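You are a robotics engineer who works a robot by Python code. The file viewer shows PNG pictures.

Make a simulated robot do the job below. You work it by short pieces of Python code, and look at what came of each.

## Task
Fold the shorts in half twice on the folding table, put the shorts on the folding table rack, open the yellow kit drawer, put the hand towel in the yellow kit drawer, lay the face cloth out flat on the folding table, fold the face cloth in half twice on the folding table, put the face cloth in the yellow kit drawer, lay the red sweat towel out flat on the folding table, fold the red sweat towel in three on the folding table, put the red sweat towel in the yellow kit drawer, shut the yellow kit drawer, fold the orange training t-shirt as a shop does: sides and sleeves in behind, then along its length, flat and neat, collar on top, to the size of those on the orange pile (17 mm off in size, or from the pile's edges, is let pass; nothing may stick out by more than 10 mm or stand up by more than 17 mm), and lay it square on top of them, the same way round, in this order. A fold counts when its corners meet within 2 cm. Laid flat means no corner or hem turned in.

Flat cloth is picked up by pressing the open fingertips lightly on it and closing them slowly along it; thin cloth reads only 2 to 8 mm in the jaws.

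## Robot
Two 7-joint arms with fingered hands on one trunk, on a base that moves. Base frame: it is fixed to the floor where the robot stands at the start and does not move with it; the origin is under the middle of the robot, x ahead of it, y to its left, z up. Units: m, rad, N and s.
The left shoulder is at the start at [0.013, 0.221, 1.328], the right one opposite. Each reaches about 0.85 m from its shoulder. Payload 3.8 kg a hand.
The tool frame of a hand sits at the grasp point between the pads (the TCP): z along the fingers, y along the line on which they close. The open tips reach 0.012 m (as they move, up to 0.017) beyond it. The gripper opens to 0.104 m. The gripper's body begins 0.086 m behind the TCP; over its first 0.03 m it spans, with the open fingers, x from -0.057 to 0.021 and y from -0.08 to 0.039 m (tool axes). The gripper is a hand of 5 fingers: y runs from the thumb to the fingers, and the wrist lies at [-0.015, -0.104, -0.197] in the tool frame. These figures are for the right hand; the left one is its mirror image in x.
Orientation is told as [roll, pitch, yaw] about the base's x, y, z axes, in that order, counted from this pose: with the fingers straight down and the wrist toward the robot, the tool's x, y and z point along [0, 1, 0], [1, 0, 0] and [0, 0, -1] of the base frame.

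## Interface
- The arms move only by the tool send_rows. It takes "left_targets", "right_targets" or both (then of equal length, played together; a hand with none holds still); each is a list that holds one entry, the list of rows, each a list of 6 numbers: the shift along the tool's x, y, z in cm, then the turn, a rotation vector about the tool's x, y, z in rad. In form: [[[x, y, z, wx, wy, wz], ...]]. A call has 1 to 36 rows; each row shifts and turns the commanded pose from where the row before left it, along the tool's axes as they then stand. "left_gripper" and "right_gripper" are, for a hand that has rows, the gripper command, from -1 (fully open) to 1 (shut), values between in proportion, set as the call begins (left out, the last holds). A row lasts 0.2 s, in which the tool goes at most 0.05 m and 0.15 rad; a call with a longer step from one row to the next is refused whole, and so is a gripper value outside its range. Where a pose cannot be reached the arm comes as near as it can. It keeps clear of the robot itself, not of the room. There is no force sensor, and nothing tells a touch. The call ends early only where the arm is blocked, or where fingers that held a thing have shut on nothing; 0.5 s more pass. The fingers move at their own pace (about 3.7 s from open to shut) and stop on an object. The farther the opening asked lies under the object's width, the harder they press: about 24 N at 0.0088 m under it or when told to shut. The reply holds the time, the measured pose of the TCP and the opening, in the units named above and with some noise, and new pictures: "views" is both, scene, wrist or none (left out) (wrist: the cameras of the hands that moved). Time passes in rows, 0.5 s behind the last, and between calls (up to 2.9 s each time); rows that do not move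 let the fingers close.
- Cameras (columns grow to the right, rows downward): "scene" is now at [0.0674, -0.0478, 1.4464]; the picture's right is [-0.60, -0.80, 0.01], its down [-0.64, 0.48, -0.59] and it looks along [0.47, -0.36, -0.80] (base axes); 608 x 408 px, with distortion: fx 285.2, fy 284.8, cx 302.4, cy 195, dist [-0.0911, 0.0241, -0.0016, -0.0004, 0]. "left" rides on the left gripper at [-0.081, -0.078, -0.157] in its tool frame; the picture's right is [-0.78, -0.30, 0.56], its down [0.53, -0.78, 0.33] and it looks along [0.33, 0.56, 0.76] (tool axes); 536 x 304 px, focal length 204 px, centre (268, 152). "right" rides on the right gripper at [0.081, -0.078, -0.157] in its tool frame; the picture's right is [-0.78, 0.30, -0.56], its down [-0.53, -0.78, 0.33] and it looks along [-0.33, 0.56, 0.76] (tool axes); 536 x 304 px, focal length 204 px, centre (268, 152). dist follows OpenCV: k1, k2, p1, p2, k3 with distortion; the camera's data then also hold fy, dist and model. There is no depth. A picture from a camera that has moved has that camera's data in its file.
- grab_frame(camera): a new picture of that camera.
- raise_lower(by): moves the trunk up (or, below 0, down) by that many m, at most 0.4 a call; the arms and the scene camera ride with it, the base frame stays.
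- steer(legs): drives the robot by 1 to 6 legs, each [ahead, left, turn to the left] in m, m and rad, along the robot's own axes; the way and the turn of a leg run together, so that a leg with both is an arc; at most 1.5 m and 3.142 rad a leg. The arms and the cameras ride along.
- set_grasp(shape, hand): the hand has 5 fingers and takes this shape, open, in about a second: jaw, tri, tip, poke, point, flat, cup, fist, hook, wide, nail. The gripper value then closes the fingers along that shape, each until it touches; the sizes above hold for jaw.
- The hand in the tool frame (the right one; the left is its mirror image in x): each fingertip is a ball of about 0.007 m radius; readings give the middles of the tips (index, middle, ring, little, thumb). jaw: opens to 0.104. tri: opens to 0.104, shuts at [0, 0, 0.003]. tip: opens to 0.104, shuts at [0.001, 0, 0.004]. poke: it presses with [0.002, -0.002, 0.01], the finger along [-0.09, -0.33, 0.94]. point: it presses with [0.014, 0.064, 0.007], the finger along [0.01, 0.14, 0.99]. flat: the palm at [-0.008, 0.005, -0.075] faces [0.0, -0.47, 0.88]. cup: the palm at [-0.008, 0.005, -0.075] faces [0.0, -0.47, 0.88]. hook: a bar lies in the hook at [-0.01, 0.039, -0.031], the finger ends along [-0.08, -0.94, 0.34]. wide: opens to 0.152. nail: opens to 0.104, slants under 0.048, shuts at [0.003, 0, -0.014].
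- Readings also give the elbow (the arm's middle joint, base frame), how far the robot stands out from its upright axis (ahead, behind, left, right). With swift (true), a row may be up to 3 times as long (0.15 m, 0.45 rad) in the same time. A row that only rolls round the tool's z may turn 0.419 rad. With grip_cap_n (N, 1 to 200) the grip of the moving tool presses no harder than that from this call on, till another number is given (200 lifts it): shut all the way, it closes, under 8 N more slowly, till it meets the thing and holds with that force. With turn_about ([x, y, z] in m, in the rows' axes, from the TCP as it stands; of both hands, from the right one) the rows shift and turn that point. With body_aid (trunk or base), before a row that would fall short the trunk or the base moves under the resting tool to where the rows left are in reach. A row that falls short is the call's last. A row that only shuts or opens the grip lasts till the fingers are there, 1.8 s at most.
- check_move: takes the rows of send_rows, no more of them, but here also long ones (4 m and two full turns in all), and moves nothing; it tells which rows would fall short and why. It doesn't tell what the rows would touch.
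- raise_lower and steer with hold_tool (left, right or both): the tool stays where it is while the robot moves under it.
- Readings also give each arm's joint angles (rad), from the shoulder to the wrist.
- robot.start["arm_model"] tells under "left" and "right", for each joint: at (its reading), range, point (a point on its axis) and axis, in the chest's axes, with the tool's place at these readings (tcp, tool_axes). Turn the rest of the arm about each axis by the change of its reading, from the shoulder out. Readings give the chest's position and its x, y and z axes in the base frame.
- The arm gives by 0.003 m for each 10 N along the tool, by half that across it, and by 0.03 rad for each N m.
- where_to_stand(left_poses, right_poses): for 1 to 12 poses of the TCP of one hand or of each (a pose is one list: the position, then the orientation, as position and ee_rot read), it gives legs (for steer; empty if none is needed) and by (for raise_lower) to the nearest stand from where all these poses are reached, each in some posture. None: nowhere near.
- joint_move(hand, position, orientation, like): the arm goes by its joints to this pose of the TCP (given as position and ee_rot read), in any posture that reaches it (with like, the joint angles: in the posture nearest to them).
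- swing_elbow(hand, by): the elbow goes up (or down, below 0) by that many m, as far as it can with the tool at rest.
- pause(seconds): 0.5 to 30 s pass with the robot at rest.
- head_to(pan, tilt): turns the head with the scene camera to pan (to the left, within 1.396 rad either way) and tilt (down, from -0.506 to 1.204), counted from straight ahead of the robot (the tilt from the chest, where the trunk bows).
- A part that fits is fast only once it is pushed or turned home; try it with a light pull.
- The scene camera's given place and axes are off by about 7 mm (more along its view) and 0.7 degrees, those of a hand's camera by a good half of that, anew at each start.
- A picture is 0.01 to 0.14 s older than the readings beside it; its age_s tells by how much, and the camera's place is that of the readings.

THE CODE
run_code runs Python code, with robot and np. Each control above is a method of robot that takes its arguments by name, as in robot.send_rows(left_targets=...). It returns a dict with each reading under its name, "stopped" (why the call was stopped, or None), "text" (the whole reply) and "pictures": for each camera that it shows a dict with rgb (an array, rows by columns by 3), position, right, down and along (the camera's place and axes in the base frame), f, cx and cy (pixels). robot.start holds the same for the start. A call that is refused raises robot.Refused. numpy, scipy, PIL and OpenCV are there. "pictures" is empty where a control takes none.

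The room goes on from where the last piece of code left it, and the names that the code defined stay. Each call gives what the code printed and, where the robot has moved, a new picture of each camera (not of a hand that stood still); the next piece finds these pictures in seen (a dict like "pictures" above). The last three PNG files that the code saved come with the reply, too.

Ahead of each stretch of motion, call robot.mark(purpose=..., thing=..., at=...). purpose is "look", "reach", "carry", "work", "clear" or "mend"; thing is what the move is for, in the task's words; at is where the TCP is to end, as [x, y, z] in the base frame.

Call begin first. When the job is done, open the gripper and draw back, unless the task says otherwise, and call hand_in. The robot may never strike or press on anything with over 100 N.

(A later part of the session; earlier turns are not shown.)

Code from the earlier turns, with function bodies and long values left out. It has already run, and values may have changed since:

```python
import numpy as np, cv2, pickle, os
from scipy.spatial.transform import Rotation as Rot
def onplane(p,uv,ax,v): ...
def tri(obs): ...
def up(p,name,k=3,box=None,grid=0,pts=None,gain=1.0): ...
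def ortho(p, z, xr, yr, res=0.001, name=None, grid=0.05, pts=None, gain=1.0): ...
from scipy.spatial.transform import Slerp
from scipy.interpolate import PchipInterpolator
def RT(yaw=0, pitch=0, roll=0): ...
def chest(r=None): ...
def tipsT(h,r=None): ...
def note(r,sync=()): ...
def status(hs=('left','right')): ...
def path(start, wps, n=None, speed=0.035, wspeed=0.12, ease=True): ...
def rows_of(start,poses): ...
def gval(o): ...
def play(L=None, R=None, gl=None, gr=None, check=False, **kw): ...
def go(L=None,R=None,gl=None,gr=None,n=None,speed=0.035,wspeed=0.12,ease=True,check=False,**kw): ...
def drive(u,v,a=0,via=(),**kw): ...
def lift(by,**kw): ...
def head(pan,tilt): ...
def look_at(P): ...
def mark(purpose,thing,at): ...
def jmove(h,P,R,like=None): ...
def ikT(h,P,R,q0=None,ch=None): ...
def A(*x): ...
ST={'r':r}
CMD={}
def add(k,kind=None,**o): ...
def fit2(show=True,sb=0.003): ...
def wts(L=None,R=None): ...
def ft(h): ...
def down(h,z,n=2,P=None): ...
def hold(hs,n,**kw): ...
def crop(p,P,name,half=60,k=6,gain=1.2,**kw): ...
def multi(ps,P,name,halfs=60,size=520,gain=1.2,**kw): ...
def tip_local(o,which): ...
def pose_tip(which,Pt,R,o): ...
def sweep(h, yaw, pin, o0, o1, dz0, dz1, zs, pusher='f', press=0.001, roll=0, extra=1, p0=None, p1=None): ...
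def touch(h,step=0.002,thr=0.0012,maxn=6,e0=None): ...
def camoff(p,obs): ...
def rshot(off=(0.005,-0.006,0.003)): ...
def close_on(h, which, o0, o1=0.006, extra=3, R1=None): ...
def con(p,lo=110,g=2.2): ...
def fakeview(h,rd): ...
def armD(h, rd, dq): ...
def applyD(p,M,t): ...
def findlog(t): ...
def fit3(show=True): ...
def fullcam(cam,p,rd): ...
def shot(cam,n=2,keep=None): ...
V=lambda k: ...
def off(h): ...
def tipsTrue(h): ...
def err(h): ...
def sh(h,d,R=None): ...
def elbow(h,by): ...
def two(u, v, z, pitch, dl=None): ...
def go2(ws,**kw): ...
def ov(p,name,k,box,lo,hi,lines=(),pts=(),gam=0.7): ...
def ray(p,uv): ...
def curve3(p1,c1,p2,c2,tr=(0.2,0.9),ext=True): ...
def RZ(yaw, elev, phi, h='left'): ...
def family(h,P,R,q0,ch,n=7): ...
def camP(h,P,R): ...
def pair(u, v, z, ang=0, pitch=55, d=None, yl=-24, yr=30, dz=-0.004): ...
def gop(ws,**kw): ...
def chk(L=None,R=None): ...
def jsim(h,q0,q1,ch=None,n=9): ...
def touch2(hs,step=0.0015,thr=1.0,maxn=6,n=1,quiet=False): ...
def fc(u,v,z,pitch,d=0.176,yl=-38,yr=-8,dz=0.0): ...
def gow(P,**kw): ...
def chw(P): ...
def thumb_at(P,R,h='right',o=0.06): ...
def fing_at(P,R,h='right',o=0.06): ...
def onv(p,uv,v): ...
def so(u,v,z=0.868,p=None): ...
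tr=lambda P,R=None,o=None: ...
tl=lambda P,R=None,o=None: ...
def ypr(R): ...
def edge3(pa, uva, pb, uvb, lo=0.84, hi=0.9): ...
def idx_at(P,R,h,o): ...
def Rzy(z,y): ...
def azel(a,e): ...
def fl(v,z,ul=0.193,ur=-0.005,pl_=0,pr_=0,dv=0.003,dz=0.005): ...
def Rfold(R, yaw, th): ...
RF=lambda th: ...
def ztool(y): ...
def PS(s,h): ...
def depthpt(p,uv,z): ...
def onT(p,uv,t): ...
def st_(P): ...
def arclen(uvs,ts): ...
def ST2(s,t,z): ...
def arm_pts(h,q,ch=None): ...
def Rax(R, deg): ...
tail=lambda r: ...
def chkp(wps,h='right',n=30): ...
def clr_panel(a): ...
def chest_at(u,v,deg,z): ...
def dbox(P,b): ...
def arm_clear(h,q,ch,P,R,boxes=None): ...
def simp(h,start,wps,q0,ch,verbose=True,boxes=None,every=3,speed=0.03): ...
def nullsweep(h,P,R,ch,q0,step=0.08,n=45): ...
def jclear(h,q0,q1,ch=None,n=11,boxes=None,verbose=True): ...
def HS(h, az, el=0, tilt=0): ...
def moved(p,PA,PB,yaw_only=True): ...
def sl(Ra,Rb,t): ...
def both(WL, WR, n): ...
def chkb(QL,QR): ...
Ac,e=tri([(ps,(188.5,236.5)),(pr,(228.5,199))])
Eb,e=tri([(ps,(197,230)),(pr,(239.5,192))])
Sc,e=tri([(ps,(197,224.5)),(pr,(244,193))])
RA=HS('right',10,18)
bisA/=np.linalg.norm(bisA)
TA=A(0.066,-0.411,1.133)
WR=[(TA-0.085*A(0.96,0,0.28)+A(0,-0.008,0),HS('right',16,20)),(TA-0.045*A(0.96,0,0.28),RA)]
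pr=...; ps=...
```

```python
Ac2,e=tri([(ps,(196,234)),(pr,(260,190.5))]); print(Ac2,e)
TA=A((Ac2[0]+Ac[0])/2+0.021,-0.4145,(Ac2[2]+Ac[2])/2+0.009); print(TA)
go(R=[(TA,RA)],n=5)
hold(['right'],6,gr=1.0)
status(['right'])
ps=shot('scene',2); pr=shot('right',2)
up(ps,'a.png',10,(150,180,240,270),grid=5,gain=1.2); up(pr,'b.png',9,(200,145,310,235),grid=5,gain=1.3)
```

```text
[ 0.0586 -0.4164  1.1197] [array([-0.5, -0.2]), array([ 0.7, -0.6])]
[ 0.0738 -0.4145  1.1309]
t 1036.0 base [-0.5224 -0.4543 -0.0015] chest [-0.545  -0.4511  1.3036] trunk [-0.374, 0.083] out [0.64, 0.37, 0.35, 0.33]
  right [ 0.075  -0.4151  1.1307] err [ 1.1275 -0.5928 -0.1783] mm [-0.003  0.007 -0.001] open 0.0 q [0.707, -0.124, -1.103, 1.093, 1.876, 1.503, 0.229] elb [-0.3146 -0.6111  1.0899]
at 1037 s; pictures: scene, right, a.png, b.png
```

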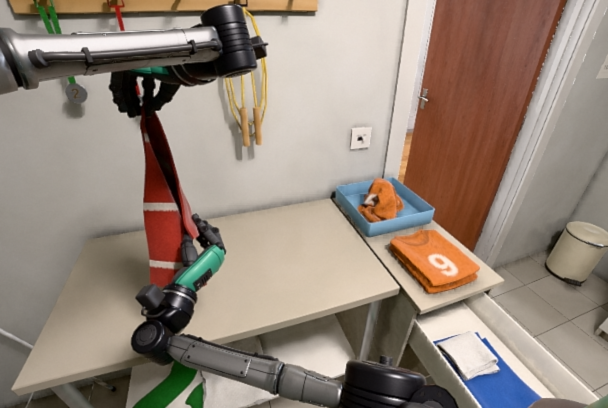

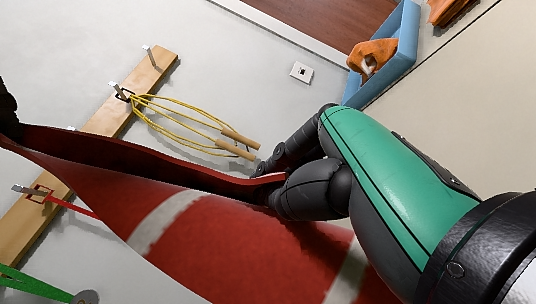

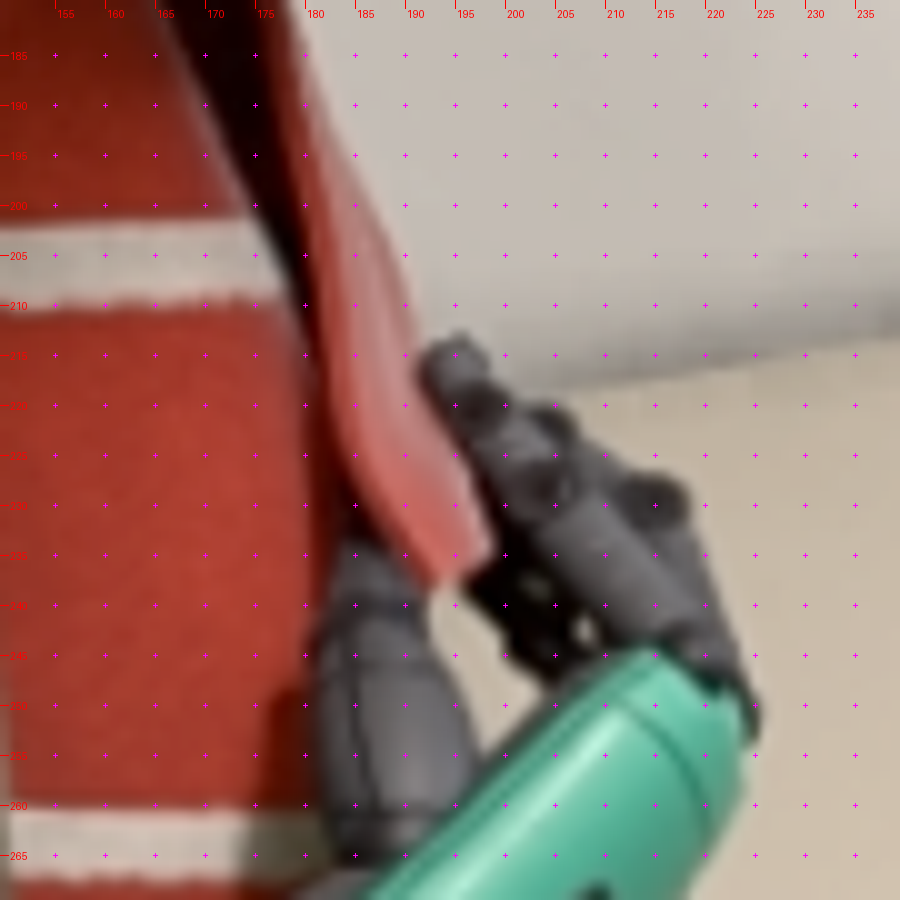

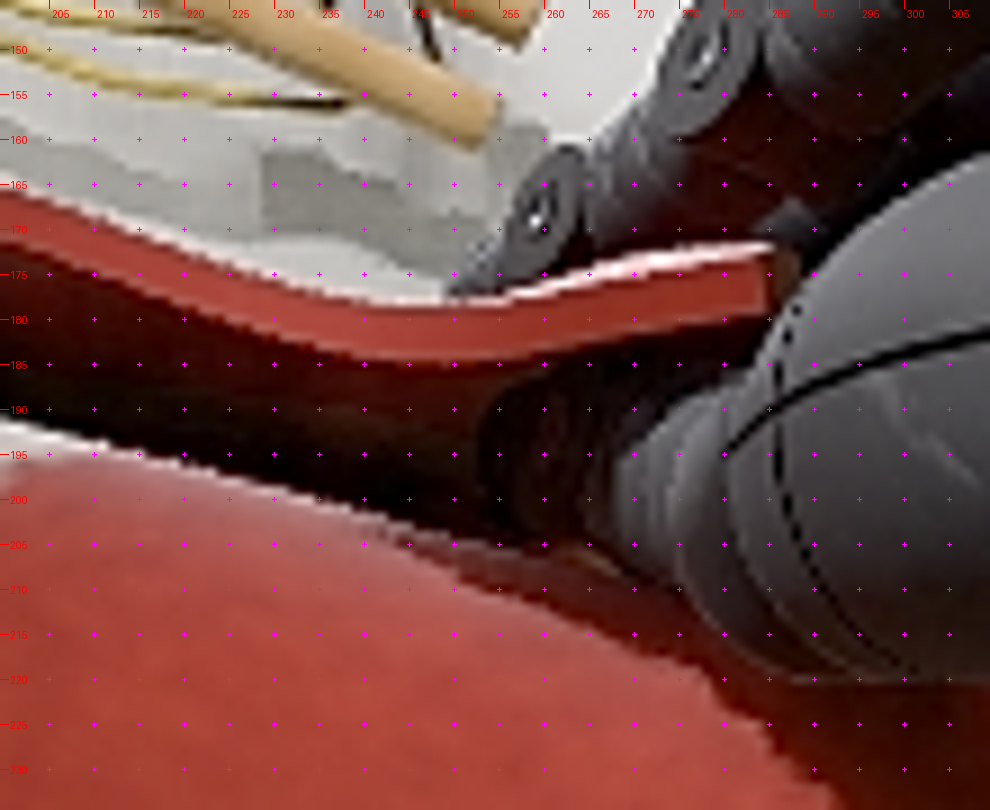

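```python
RLs,RRs=RT(-24,42),RT(24,42)
WL=[(A(0.11,-0.36,1.345),RT(15,38)),(A(0.125,-0.34,1.32),RT(-8,40)),(A(0.135,-0.335,1.30),RLs)]
WR=[(A(0.085,-0.465,1.165),sl(RA,RRs,0.3)),(A(0.11,-0.52,1.225),sl(RA,RRs,0.68)),(A(0.135,-0.545,1.30),RRs)]
QL,QR=both(WL,WR,24)
print([round(float(np.linalg.norm(a[0]-b[0])),3) for a,b in zip(QL,QR)])
if chkb(QL,QR):
    mark('carry','red sweat towel',WR[-1][0])
    play(L=QL,R=QR)
    status()
    ps=shot('scene',2); up(ps,'a.png',3,(60,40,360,340),grid=20)
```

```text
[0.228, 0.227, 0.226, 0.224, 0.221, 0.217, 0.214, 0.212, 0.209, 0.207, 0.206, 0.205, 0.204, 0.204, 0.204, 0.204, 0.204, 0.205, 0.206, 0.207, 0.208, 0.209, 0.21, 0.21]
left max step 0.61 0.083
right max step 1.39 0.112
['right hand would fall short: row 22 (row 22: joint 3, 5 at its end (1 is at the shoulder); short by 0.008 m and 0.052 rad; another posture of the arm reaches the last pose; with body_aid the robot looks for a place from which the rows are in reach)']
at 1039 s; pictures: scene
```

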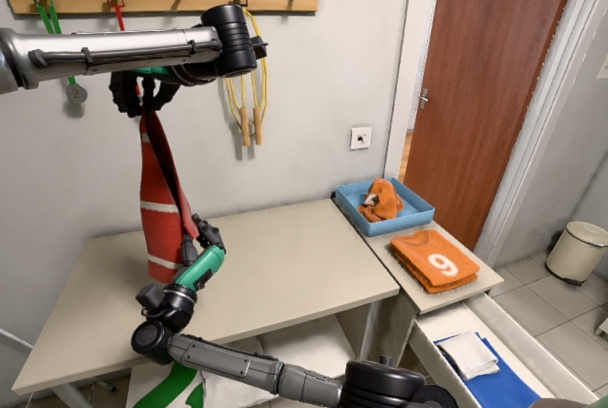

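```python
cands={}
for nm,Ra_,Rb_,Rc2 in (('a',HS('right',50,25,-20),sl(HS('right',70,25),RT(45,75),0.75),RT(26,48)),('b',HS('right',58,22),RT(48,80),RT(26,48)),('c',sl(RA,RT(40,100),0.6),RT(40,85),RT(26,48))):
    WL=[(A(0.11,-0.36,1.345),RT(18,38)),(A(0.125,-0.34,1.32),RT(-6,43)),(A(0.135,-0.335,1.295),RT(-26,48))]
    WR=[(A(0.085,-0.465,1.165),Ra_),(A(0.11,-0.52,1.225),Rb_),(A(0.135,-0.545,1.295),Rc2)]
    QL,QR=both(WL,WR,30); print(nm); ok=chkb(QL,QR); cands[nm]=(QL,QR,ok)
    q=np.array(ST['r']['right_joint angles'])
    for i,(P_,R_) in enumerate(QR):
        q,e=ikT('right',P_,R_,q)
        if i%5==4: print('  ',np.round(q,2),np.round(arm_pts('right',q)[3],2),round(e,3))
```

```text
a
left max step 0.48 0.06
right max step 1.12 0.12
['every row is in reach']
   [ 0.7   0.05 -1.16  1.25  1.84  1.37  0.29] [-0.31 -0.66  1.08] 0.0
   [ 0.79  0.37 -1.26  1.38  1.71  1.08  0.58] [-0.3  -0.75  1.11] 0.0
   [ 0.99  0.64 -1.36  1.45  1.51  0.84  0.54] [-0.3  -0.82  1.16] 0.0
   [ 1.23  0.83 -1.43  1.53  1.32  0.49  0.43] [-0.3  -0.87  1.23] 0.0
   [ 1.78  0.89 -1.83  1.69  2.62  0.28 -0.79] [-0.3  -0.88  1.34] 0.0
   [ 2.34  0.63 -2.44  1.69  2.83  0.36 -0.63] [-0.31 -0.83  1.45] 0.0
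b
left max step 0.48 0.06
right max step 1.12 0.204
['every row is in reach']
   [ 0.67  0.1  -1.13  1.36  1.93  1.29  0.27] [-0.32 -0.68  1.08] 0.0
   [ 0.74  0.49 -1.15  1.58  1.93  0.77  0.63] [-0.32 -0.79  1.11] 0.0
   [ 0.94  0.67 -1.27  1.48  1.41  0.7   0.57] [-0.3  -0.83  1.16] 0.0
   [ 1.17  0.81 -1.35  1.5   1.06  0.53  0.27] [-0.3  -0.87  1.22] 0.0
   [ 0.78  0.51 -0.46  1.7   0.84 -0.5   0.01] [-0.31 -0.8   1.13] 0.0
   [ 0.9   0.44 -0.45  1.69  0.64 -0.8   0.17] [-0.28 -0.79  1.15] 0.0
c
left max step 0.48 0.06
right max step 1.12 0.111
['every row is in reach']
   [ 0.74 -0.02 -1.19  1.1   1.77  1.48  0.17] [-0.31 -0.64  1.09] 0.0
   [ 0.85  0.25 -1.34  1.17  1.56  1.38  0.04] [-0.29 -0.72  1.11] 0.0
   [ 1.    0.57 -1.43  1.39  1.47  1.09 -0.08] [-0.29 -0.81  1.16] 0.0
   [ 1.23  0.81 -1.48  1.55  1.44  0.67 -0.12] [-0.3  -0.86  1.23] 0.0
   [ 1.64  0.9  -1.67  1.73  2.67  0.34 -1.06] [-0.3  -0.88  1.31] 0.0
   [ 2.34  0.63 -2.44  1.69  2.83  0.36 -0.63] [-0.31 -0.83  1.45] 0.0
at 1039 s; pictures: scene
```

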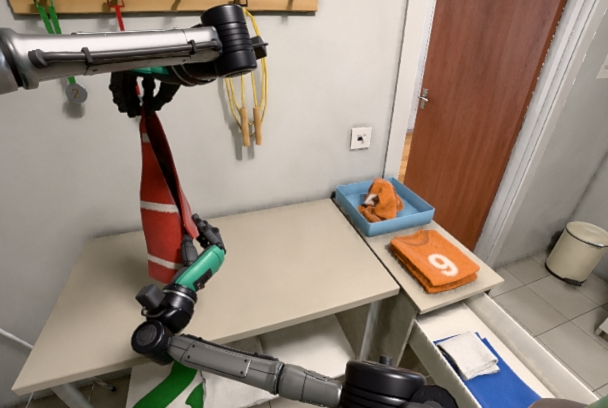

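```python
def both(WL,WR,n=None,s=None,speed=0.035,wspeed=0.13,a=0.15):
    K={h:[CMD[h]]+list(W) for h,W in (('left',WL),('right',WR))}
    if s is None:
        d=np.max([[max(np.linalg.norm(k[i+1][0]-k[i][0])/speed,Rot.from_matrix(k[i+1][1]@k[i][1].T).magnitude()/wspeed,1e-3) for i in range(len(k)-1)] for k in K.values()],axis=0)
        s=np.r_[0,np.cumsum(d)]; n=n or int(np.ceil(s[-1]/(1-a)))+1; s=s/s[-1]
    t=np.arange(1,n+1)/n
    t=np.clip(np.where(t<a,t*t/(2*a),np.where(t>1-a,1-a-(1-t)**2/(2*a),t-a/2))/(1-a),0,1); out=[]
    for h in ('left','right'):
        fp=PchipInterpolator(s,np.array([k[0] for k in K[h]])); fr=Slerp(s,Rot.from_matrix(np.array([k[1] for k in K[h]])))
        out.append(list(zip(fp(t),fr(t).as_matrix())))
    return out
WL=[(A(0.11,-0.36,1.345),RT(18,38)),(A(0.125,-0.34,1.32),RT(-6,43)),(A(0.135,-0.335,1.295),RT(-26,48))]
WR=[(A(0.085,-0.465,1.165),HS('right',58,22)),(A(0.11,-0.52,1.225),RT(48,80)),(A(0.135,-0.545,1.295),RT(26,48))]
QL,QR=both(WL,WR); print(len(QL),max(np.linalg.norm(a[0]-b[0]) for a,b in zip(QL,QR)))
if chkb(QL,QR):
    mark('carry','red sweat towel',WR[-1][0])
    play(L=QL,R=QR)
    status()
    ps=shot('scene',2); up(ps,'a.png',3,(60,40,360,340),grid=20)
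```

```text
30 0.22774970648019027
left max step 0.53 0.073
right max step 1.55 0.125
['every row is in reach']
t 1045.2 base [-0.5224 -0.4543 -0.0015] chest [-0.5448 -0.4511  1.3031] trunk [-0.374, 0.083] out [0.68, 0.37, 0.51, 0.45]
  left [ 0.1351 -0.3353  1.2948] err [ 0.0786 -0.3345 -0.2   ] mm [ 0.001 -0.001 -0.001] open 0.0 q [1.916, 0.906, -1.852, 1.705, 0.33, -0.316, 1.456] elb [-0.3088 -0.0187  1.3601]
  right [ 0.1367 -0.5456  1.2951] err [ 1.7319 -0.5634  0.1   ] mm [ 0.001  0.005 -0.003] open 0.0 q [1.011, 0.581, -0.634, 1.686, 0.663, -0.712, 0.347] elb [-0.2824 -0.8196  1.184 ]
at 1046 s; pictures: scene, right, left, a.png
```

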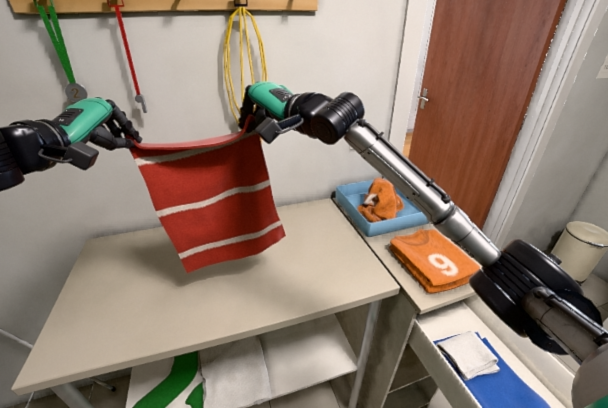

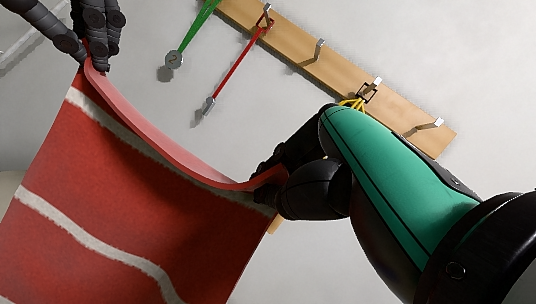

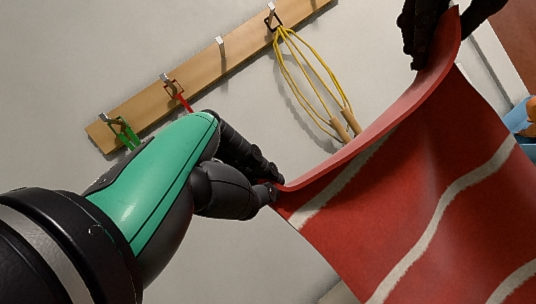

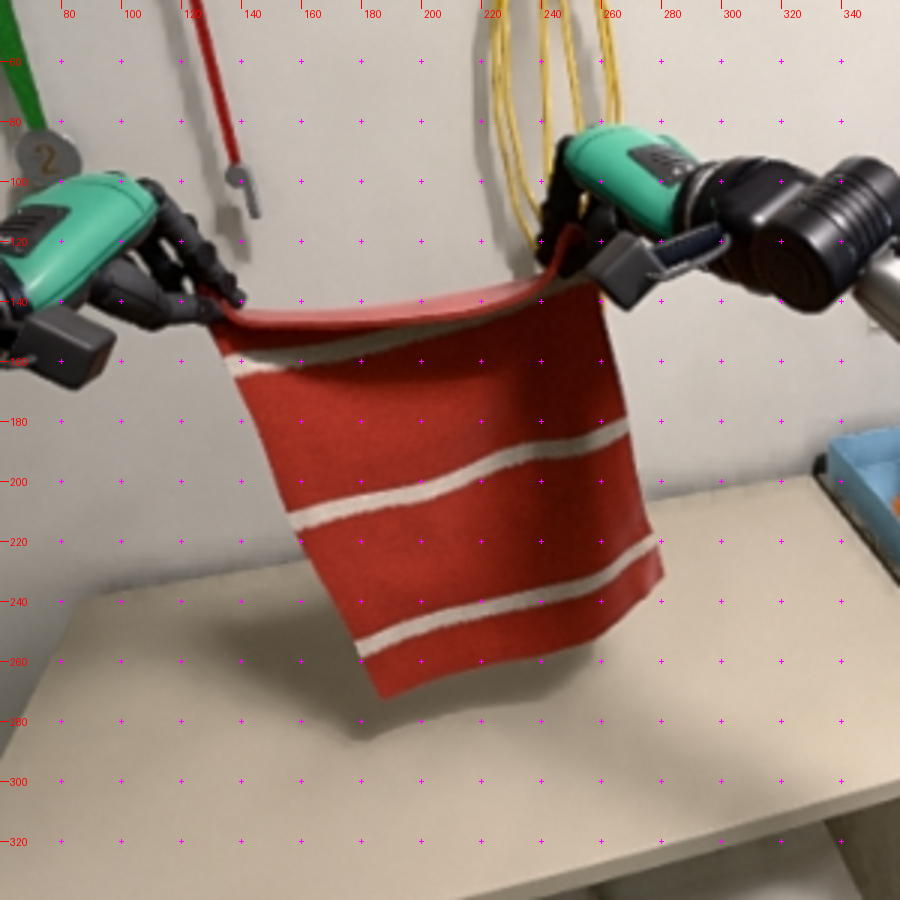

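```python
pl=shot('left',2); pr=shot('right',2); ps=shot('scene',2)
for uu in (0.12,0.14,0.16,0.18): print(uu,onplane(ps,(187,273),0,uu),onplane(ps,(281,231),0,uu))
up(pr,'b.png',2,grid=40); up(pl,'c.png',2,grid=40); up(ps,'a.png',4,(110,100,310,290),grid=20)
```

```text
0.12 [ 0.12   -0.3668  0.9648] [ 0.12   -0.6017  1.0367]
0.14 [ 0.14   -0.3626  0.9463] [ 0.14   -0.6061  1.021 ]
0.16 [ 0.16   -0.3584  0.9279] [ 0.16   -0.6106  1.0052]
0.18 [ 0.18   -0.3541  0.9095] [ 0.18   -0.615   0.9894]
at 1048 s; pictures: b.png, c.png, a.png
```

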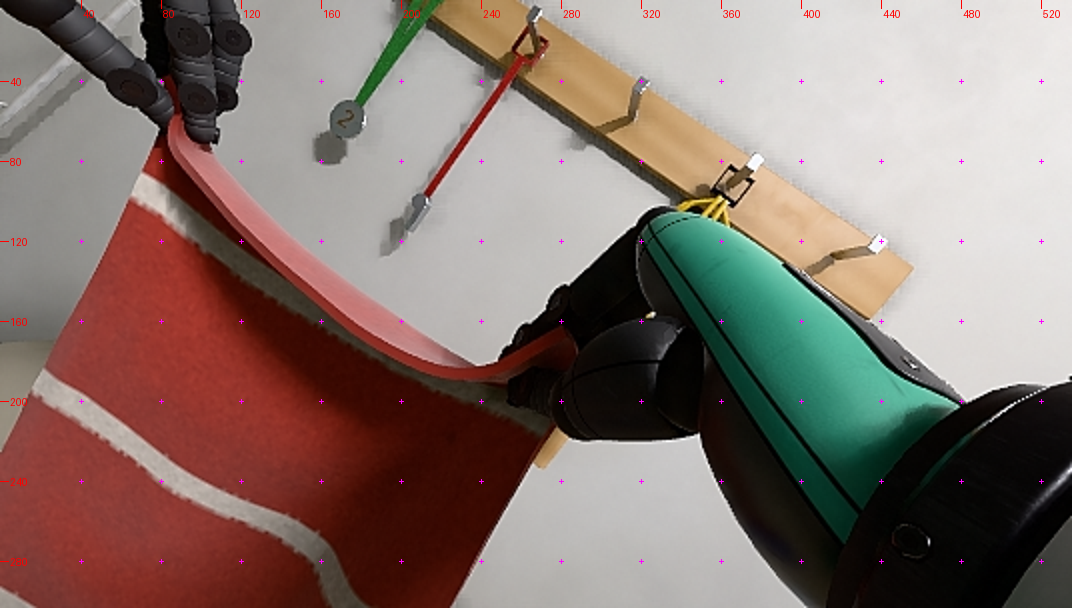

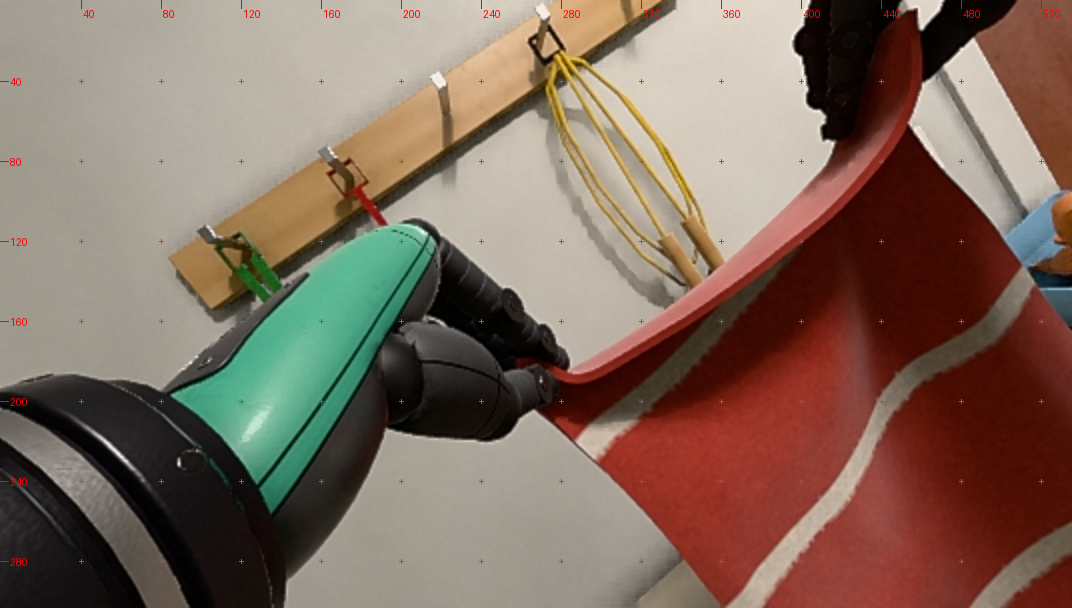

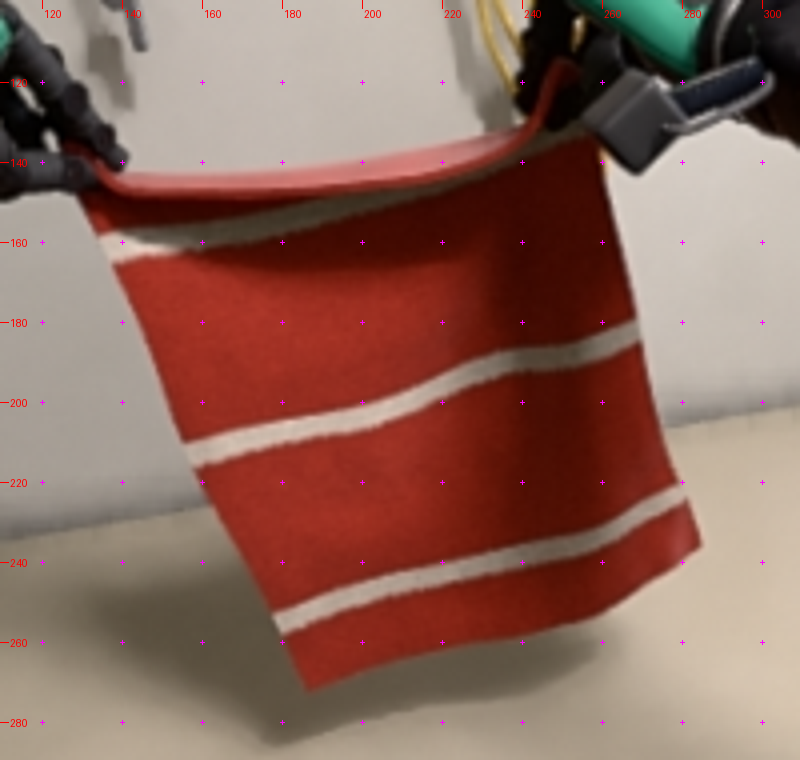

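```python
Ml,e=tri([(ps,(156.5,213)),(pr,(18,190))]); print(Ml,e)
Mr,e=tri([(ps,(269,182)),(pl,(513,138))]); print(Mr,e,np.linalg.norm(Ml-Mr))
mark('carry','red sweat towel',A(0.415,-0.44,1.21))
drive(-0.385,-0.44,0)
look_at(A(0.2,-0.44,0.9))
status()
vc=-0.43; hw=0.107
def LR(u,z,p,y=26,hw=hw): return (A(u,vc+hw,z),RT(-y,p)),(A(u,vc-hw,z),RT(y,p))
W=[LR(0.40,1.245,54),LR(0.415,1.205,55),LR(0.355,1.18,55),LR(0.19,1.03,54),LR(0.07,0.915,54),LR(0.028,0.882,55)]
QL,QR=both([w[0] for w in W],[w[1] for w in W],speed=0.025); print(len(QL)); chkb(QL,QR)
```

```text
[ 0.138  -0.339   1.1309] [array([0.4, 0.4]), array([ 0.5, -1. ])]
[ 0.1335 -0.583   1.167 ] [array([-0. ,  0.3]), array([-0.5, -0.5])] 0.24662682923827287
t 1051.7 base [-0.3822 -0.4363 -0.0095] chest [-0.4046 -0.4377  1.3029] trunk [-0.373, 0.083] out [0.68, 0.39, 0.51, 0.45]
  left [ 0.2753 -0.3217  1.295 ] err [ 2.3515  0.1025 -1.5   ] mm [ 0.     0.002 -0.001] open 0.0 q [1.916, 0.906, -1.852, 1.705, 0.33, -0.316, 1.456] elb [-0.1685 -0.0051  1.3599]
  right [ 0.2771 -0.532   1.2951] err [ 1.8894 -0.2238 -1.4   ] mm [-0.002  0.004 -0.001] open 0.0 q [1.011, 0.581, -0.634, 1.686, 0.663, -0.712, 0.347] elb [-0.1418 -0.8052  1.1831]
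34
left max step 2.84 0.018
right max step 2.84 0.018
['every row is in reach']
at 1052 s; pictures: scene, right, left
```

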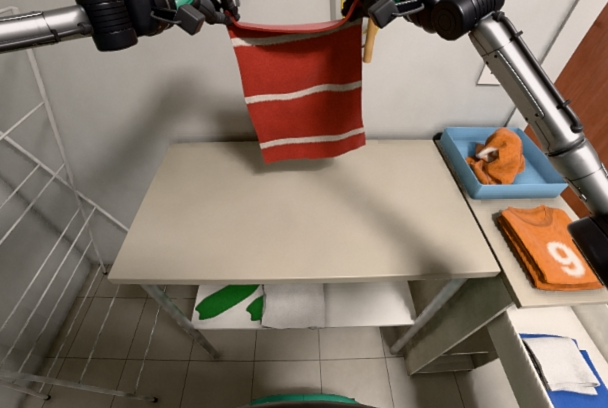

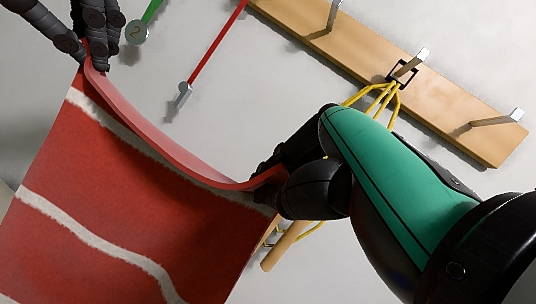

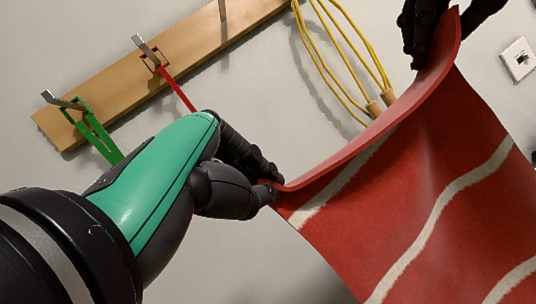

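```python
def LR(u,z,p,du=0,dz=0,y=26,hw=0.108): return (A(u,vc+hw,z),RT(-y,p)),(A(u+du,vc-hw,z+dz),RT(y,p))
W=[LR(0.395,1.255,53,0,-0.012),LR(0.412,1.208,55,0,-0.018),LR(0.35,1.18,55,0.004,-0.016),LR(0.19,1.035,54,0.012,-0.01),LR(0.085,0.935,54,0.018,-0.003)]
QL,QR=both([w[0] for w in W],[w[1] for w in W],speed=0.022); print(len(QL))
if chkb(QL,QR):
    mark('work','red sweat towel',A(0.028,-0.43,0.88))
    play(L=QL,R=QR)
    status()
    ps=shot('scene',4); up(ps,'a.png',4,(180,110,430,310),grid=20)
    ortho(ps,0.863,(-0.04,0.52),(-0.68,-0.18),0.0006,'b.png',0.05)
```

```text
34
left max step 2.65 0.014
right max step 2.47 0.014
['every row is in reach']
t 1059.7 base [-0.3822 -0.4363 -0.0095] chest [-0.4048 -0.4378  1.3029] trunk [-0.373, 0.083] out [0.51, 0.39, 0.38, 0.43]
  left [ 0.0863 -0.3217  0.9348] err [ 1.2917  0.3417 -0.2   ] mm [0.003 0.004 0.002] open 0.0 q [-0.283, 0.332, -0.209, 1.845, -0.737, 0.199, 0.976] elb [-0.4179 -0.1277  1.0282]
  right [ 0.1045 -0.538   0.9314] err [ 1.5498  0.0069 -0.6   ] mm [-0.003  0.002 -0.001] open 0.0 q [-0.115, 0.508, -0.452, 1.773, 0.625, 0.169, -0.236] elb [-0.3757 -0.7895  1.04  ]
at 1060 s; pictures: scene, right, left, a.png, b.png
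```

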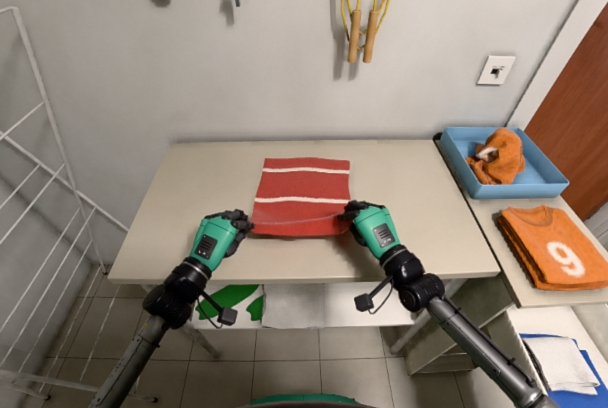

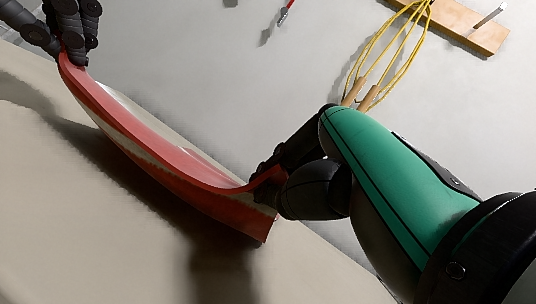

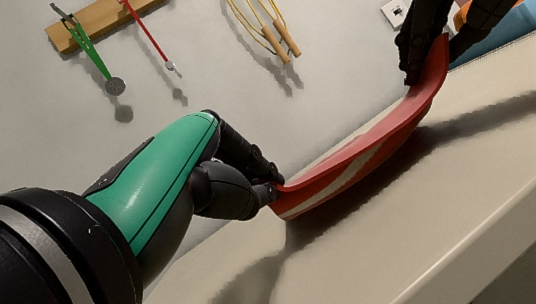

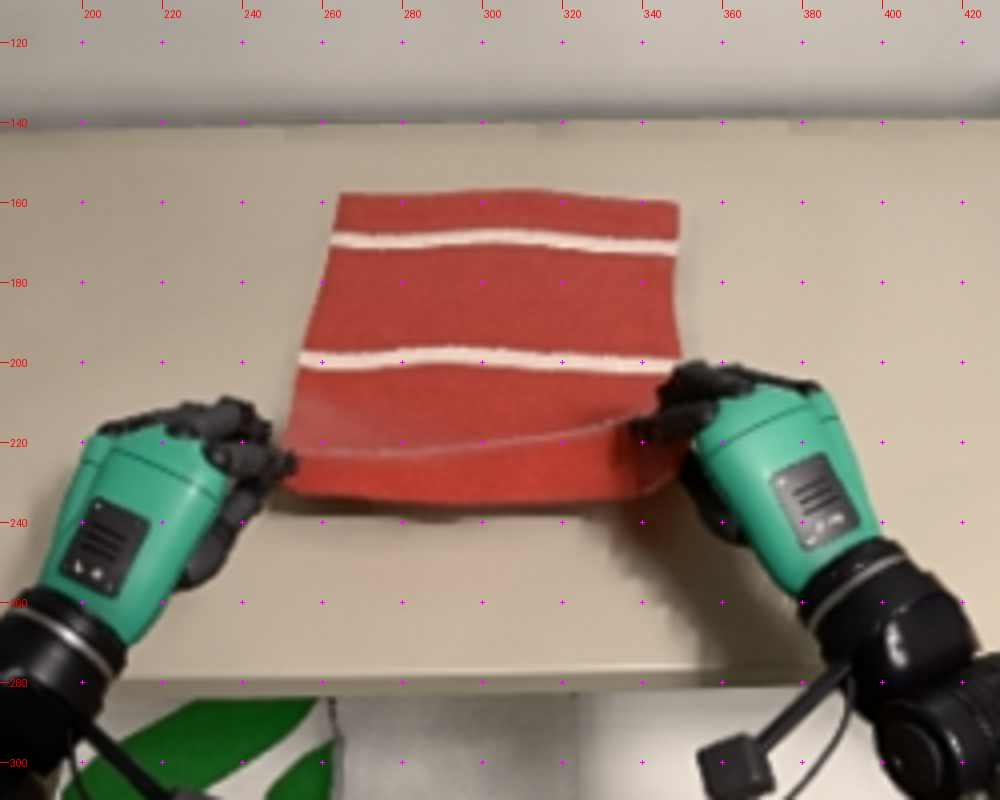

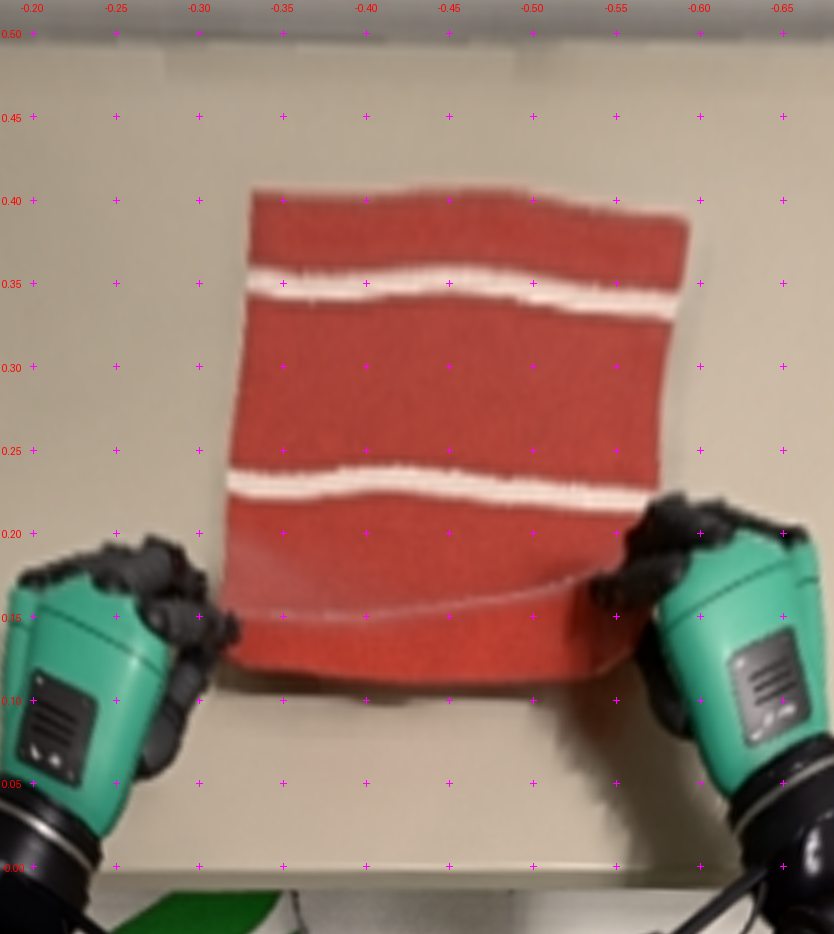

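```python
W=[LR(0.05,0.897,56,0.016,0,hw=0.110),LR(0.026,0.8785,58,0.014,0,hw=0.1115)]
QL,QR=both([w[0] for w in W],[w[1] for w in W],speed=0.012); print(len(QL))
if chkb(QL,QR):
    play(L=QL,R=QR)
    status()
    ps=shot('scene',4); pl=shot('left',4); pr=shot('right',4)
    ortho(ps,0.863,(-0.04,0.44),(-0.68,-0.18),0.0006,'a.png',0.05)
    up(pl,'b.png',2); up(pr,'c.png',2)
```

```text
10
left max step 1.0 0.011
right max step 0.98 0.011
['every row is in reach']
t 1062.1 base [-0.3822 -0.4363 -0.0095] chest [-0.4049 -0.4375  1.3037] trunk [-0.373, 0.083] out [0.45, 0.39, 0.34, 0.44]
  left [ 0.0269 -0.3181  0.8778] err [ 0.9288  0.3652 -0.7   ] mm [ 0.001  0.003 -0.002] open 0.0 q [-0.436, 0.157, -0.093, 1.702, -0.585, 0.534, 0.648] elb [-0.4641 -0.1725  1.031 ]
  right [ 0.0412 -0.5413  0.8783] err [ 1.1719  0.2128 -0.2   ] mm [0.002 0.001 0.   ] open 0.0 q [-0.225, 0.55, -0.548, 1.667, 0.562, 0.497, -0.204] elb [-0.4044 -0.7978  1.0481]
at 1062 s; pictures: scene, right, left, a.png, b.png, c.png
```

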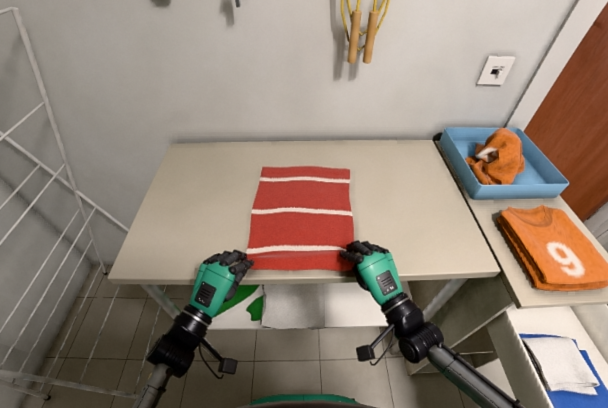

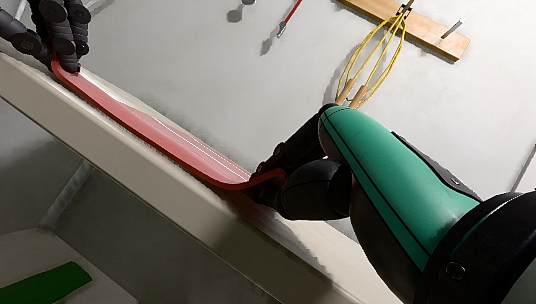

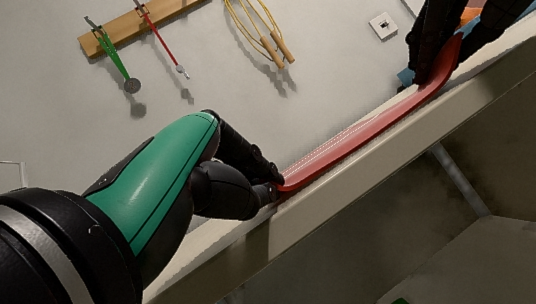

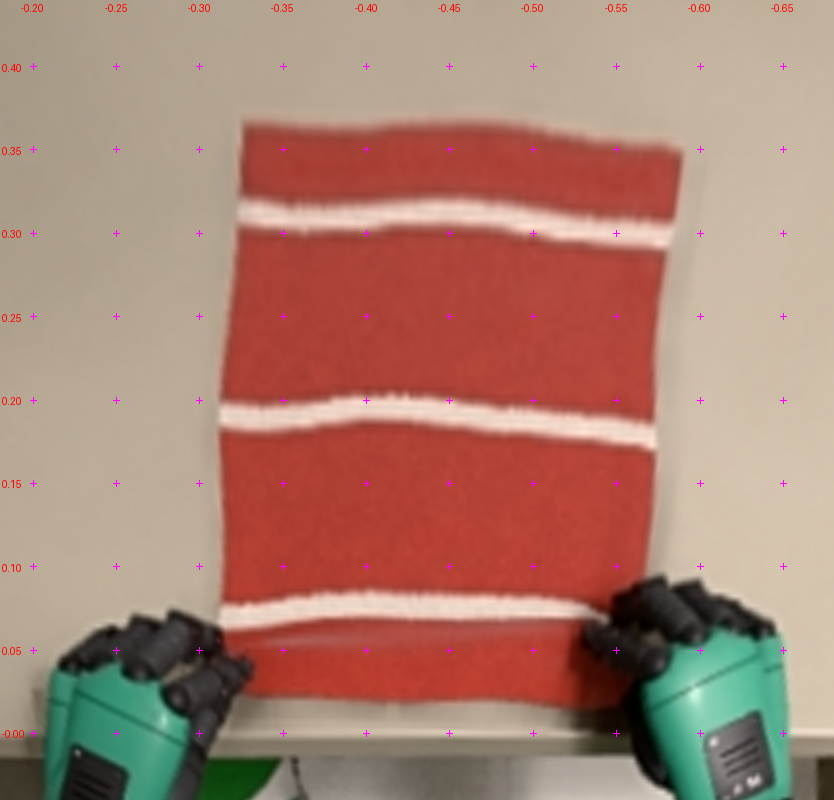

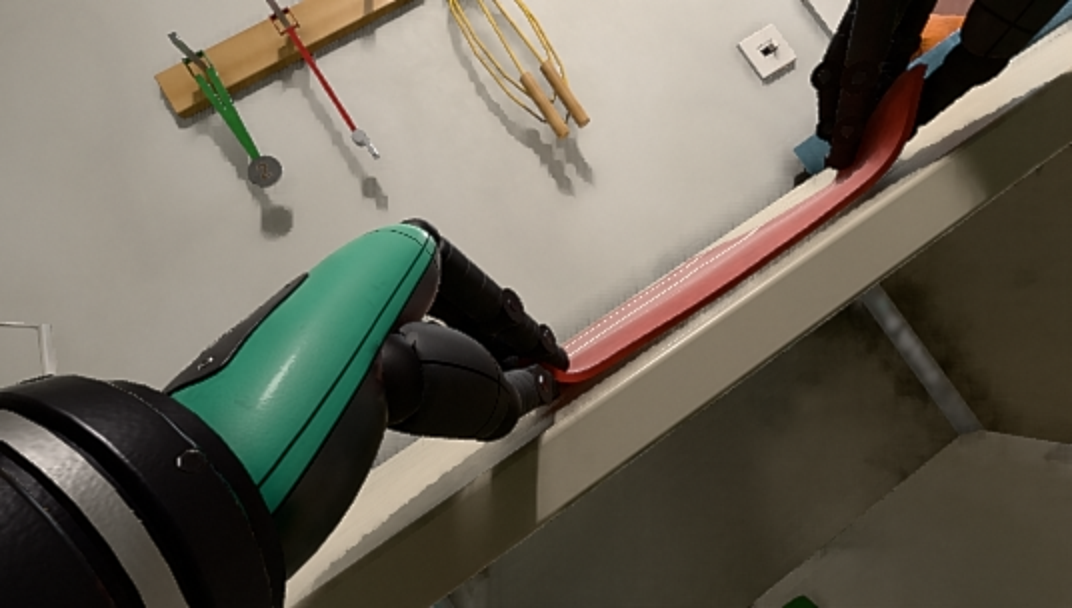

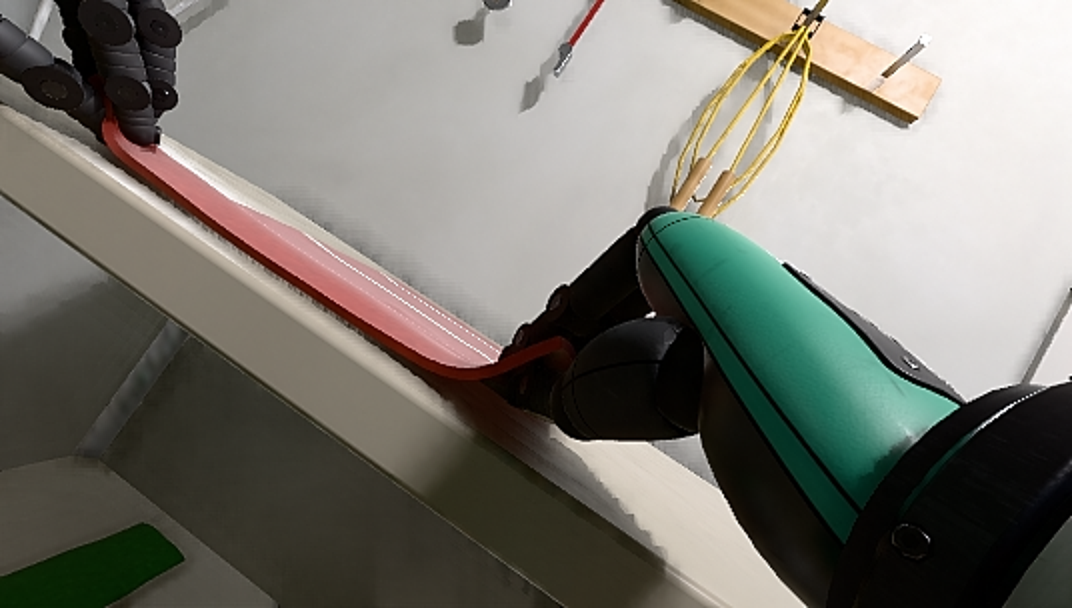

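```python
def release_rows(h,o_end,back,dz=0.0,R_end=None,lower=0.002,nb=7,n_open=None):
    Pn,Rn=CMD[h]; T0=tipsTrue(h)[4]; d0=Pn-thumb_at(T0,Rn,h,0.0)[0]
    n=n_open or int(np.ceil(min(o_end,0.03)/0.0056))+1; rows=[]
    for k in range(n):
        o_=min(o_end,max(0,0.0056*(k+1)-0.002)); fr=(k+1)/n
        rows.append((thumb_at(T0+A(0,0,-lower*fr),Rn,h,o_)[0]+d0*(1-fr),Rn))
    R_end=Rn if R_end is None else R_end
    for k in range(nb):
        o_=min(o_end,0.0056*(n+k+1)-0.002); t=(k+1)/nb; fr=t*t*(3-2*t); R_=sl(Rn,R_end,fr)
        rows.append(thumb_at(T0+A(0,0,-lower)+back*fr+A(0,0,dz*fr*fr),R_,h,o_))
    return rows
print(tipsTrue('left')[4],tipsTrue('right')[4])
QL=release_rows('left',0.055,A(-0.042,0.008,0),0.002,RT(-22,50),lower=0.001,nb=8)
QR=release_rows('right',0.055,A(-0.055,-0.012,0),0.002,RT(22,50),lower=0.001,nb=8)
mark('clear','red sweat towel',QR[-1][0])
play(L=QL,R=QR,gl=gval(0.055),gr=gval(0.055))
status()
ps=shot('scene',6,keep='redflat'); pl=shot('left',4); pr=shot('right',4)
ortho(ps,0.863,(-0.04,0.44),(-0.68,-0.18),0.0006,'a.png',0.05)
up(pl,'b.png',2); up(pr,'c.png',2)
```

```text
[ 0.0259 -0.3186  0.8714] [ 0.0445 -0.542   0.8736]
t 1065.6 base [-0.3822 -0.4363 -0.0095] chest [-0.4048 -0.4375  1.3029] trunk [-0.373, 0.083] out [0.43, 0.39, 0.35, 0.41]
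  left [ 0.0067 -0.3167  0.9024] err [ 2.3128  0.648  -0.1461] mm [ 0.    -0.003  0.   ] open 0.056 q [-0.564, 0.253, -0.155, 1.967, -0.548, 0.216, 0.654] elb [-0.4954 -0.1468  1.0492]
  right [ 0.0082 -0.547   0.9013] err [1.2682 0.4439 0.295 ] mm [-0.004  0.002  0.004] open 0.0556 q [-0.48, 0.449, -0.333, 1.958, 0.599, 0.195, -0.38] elb [-0.4709 -0.776   1.0541]
at 1066 s; pictures: scene, right, left, a.png, b.png, c.png
```

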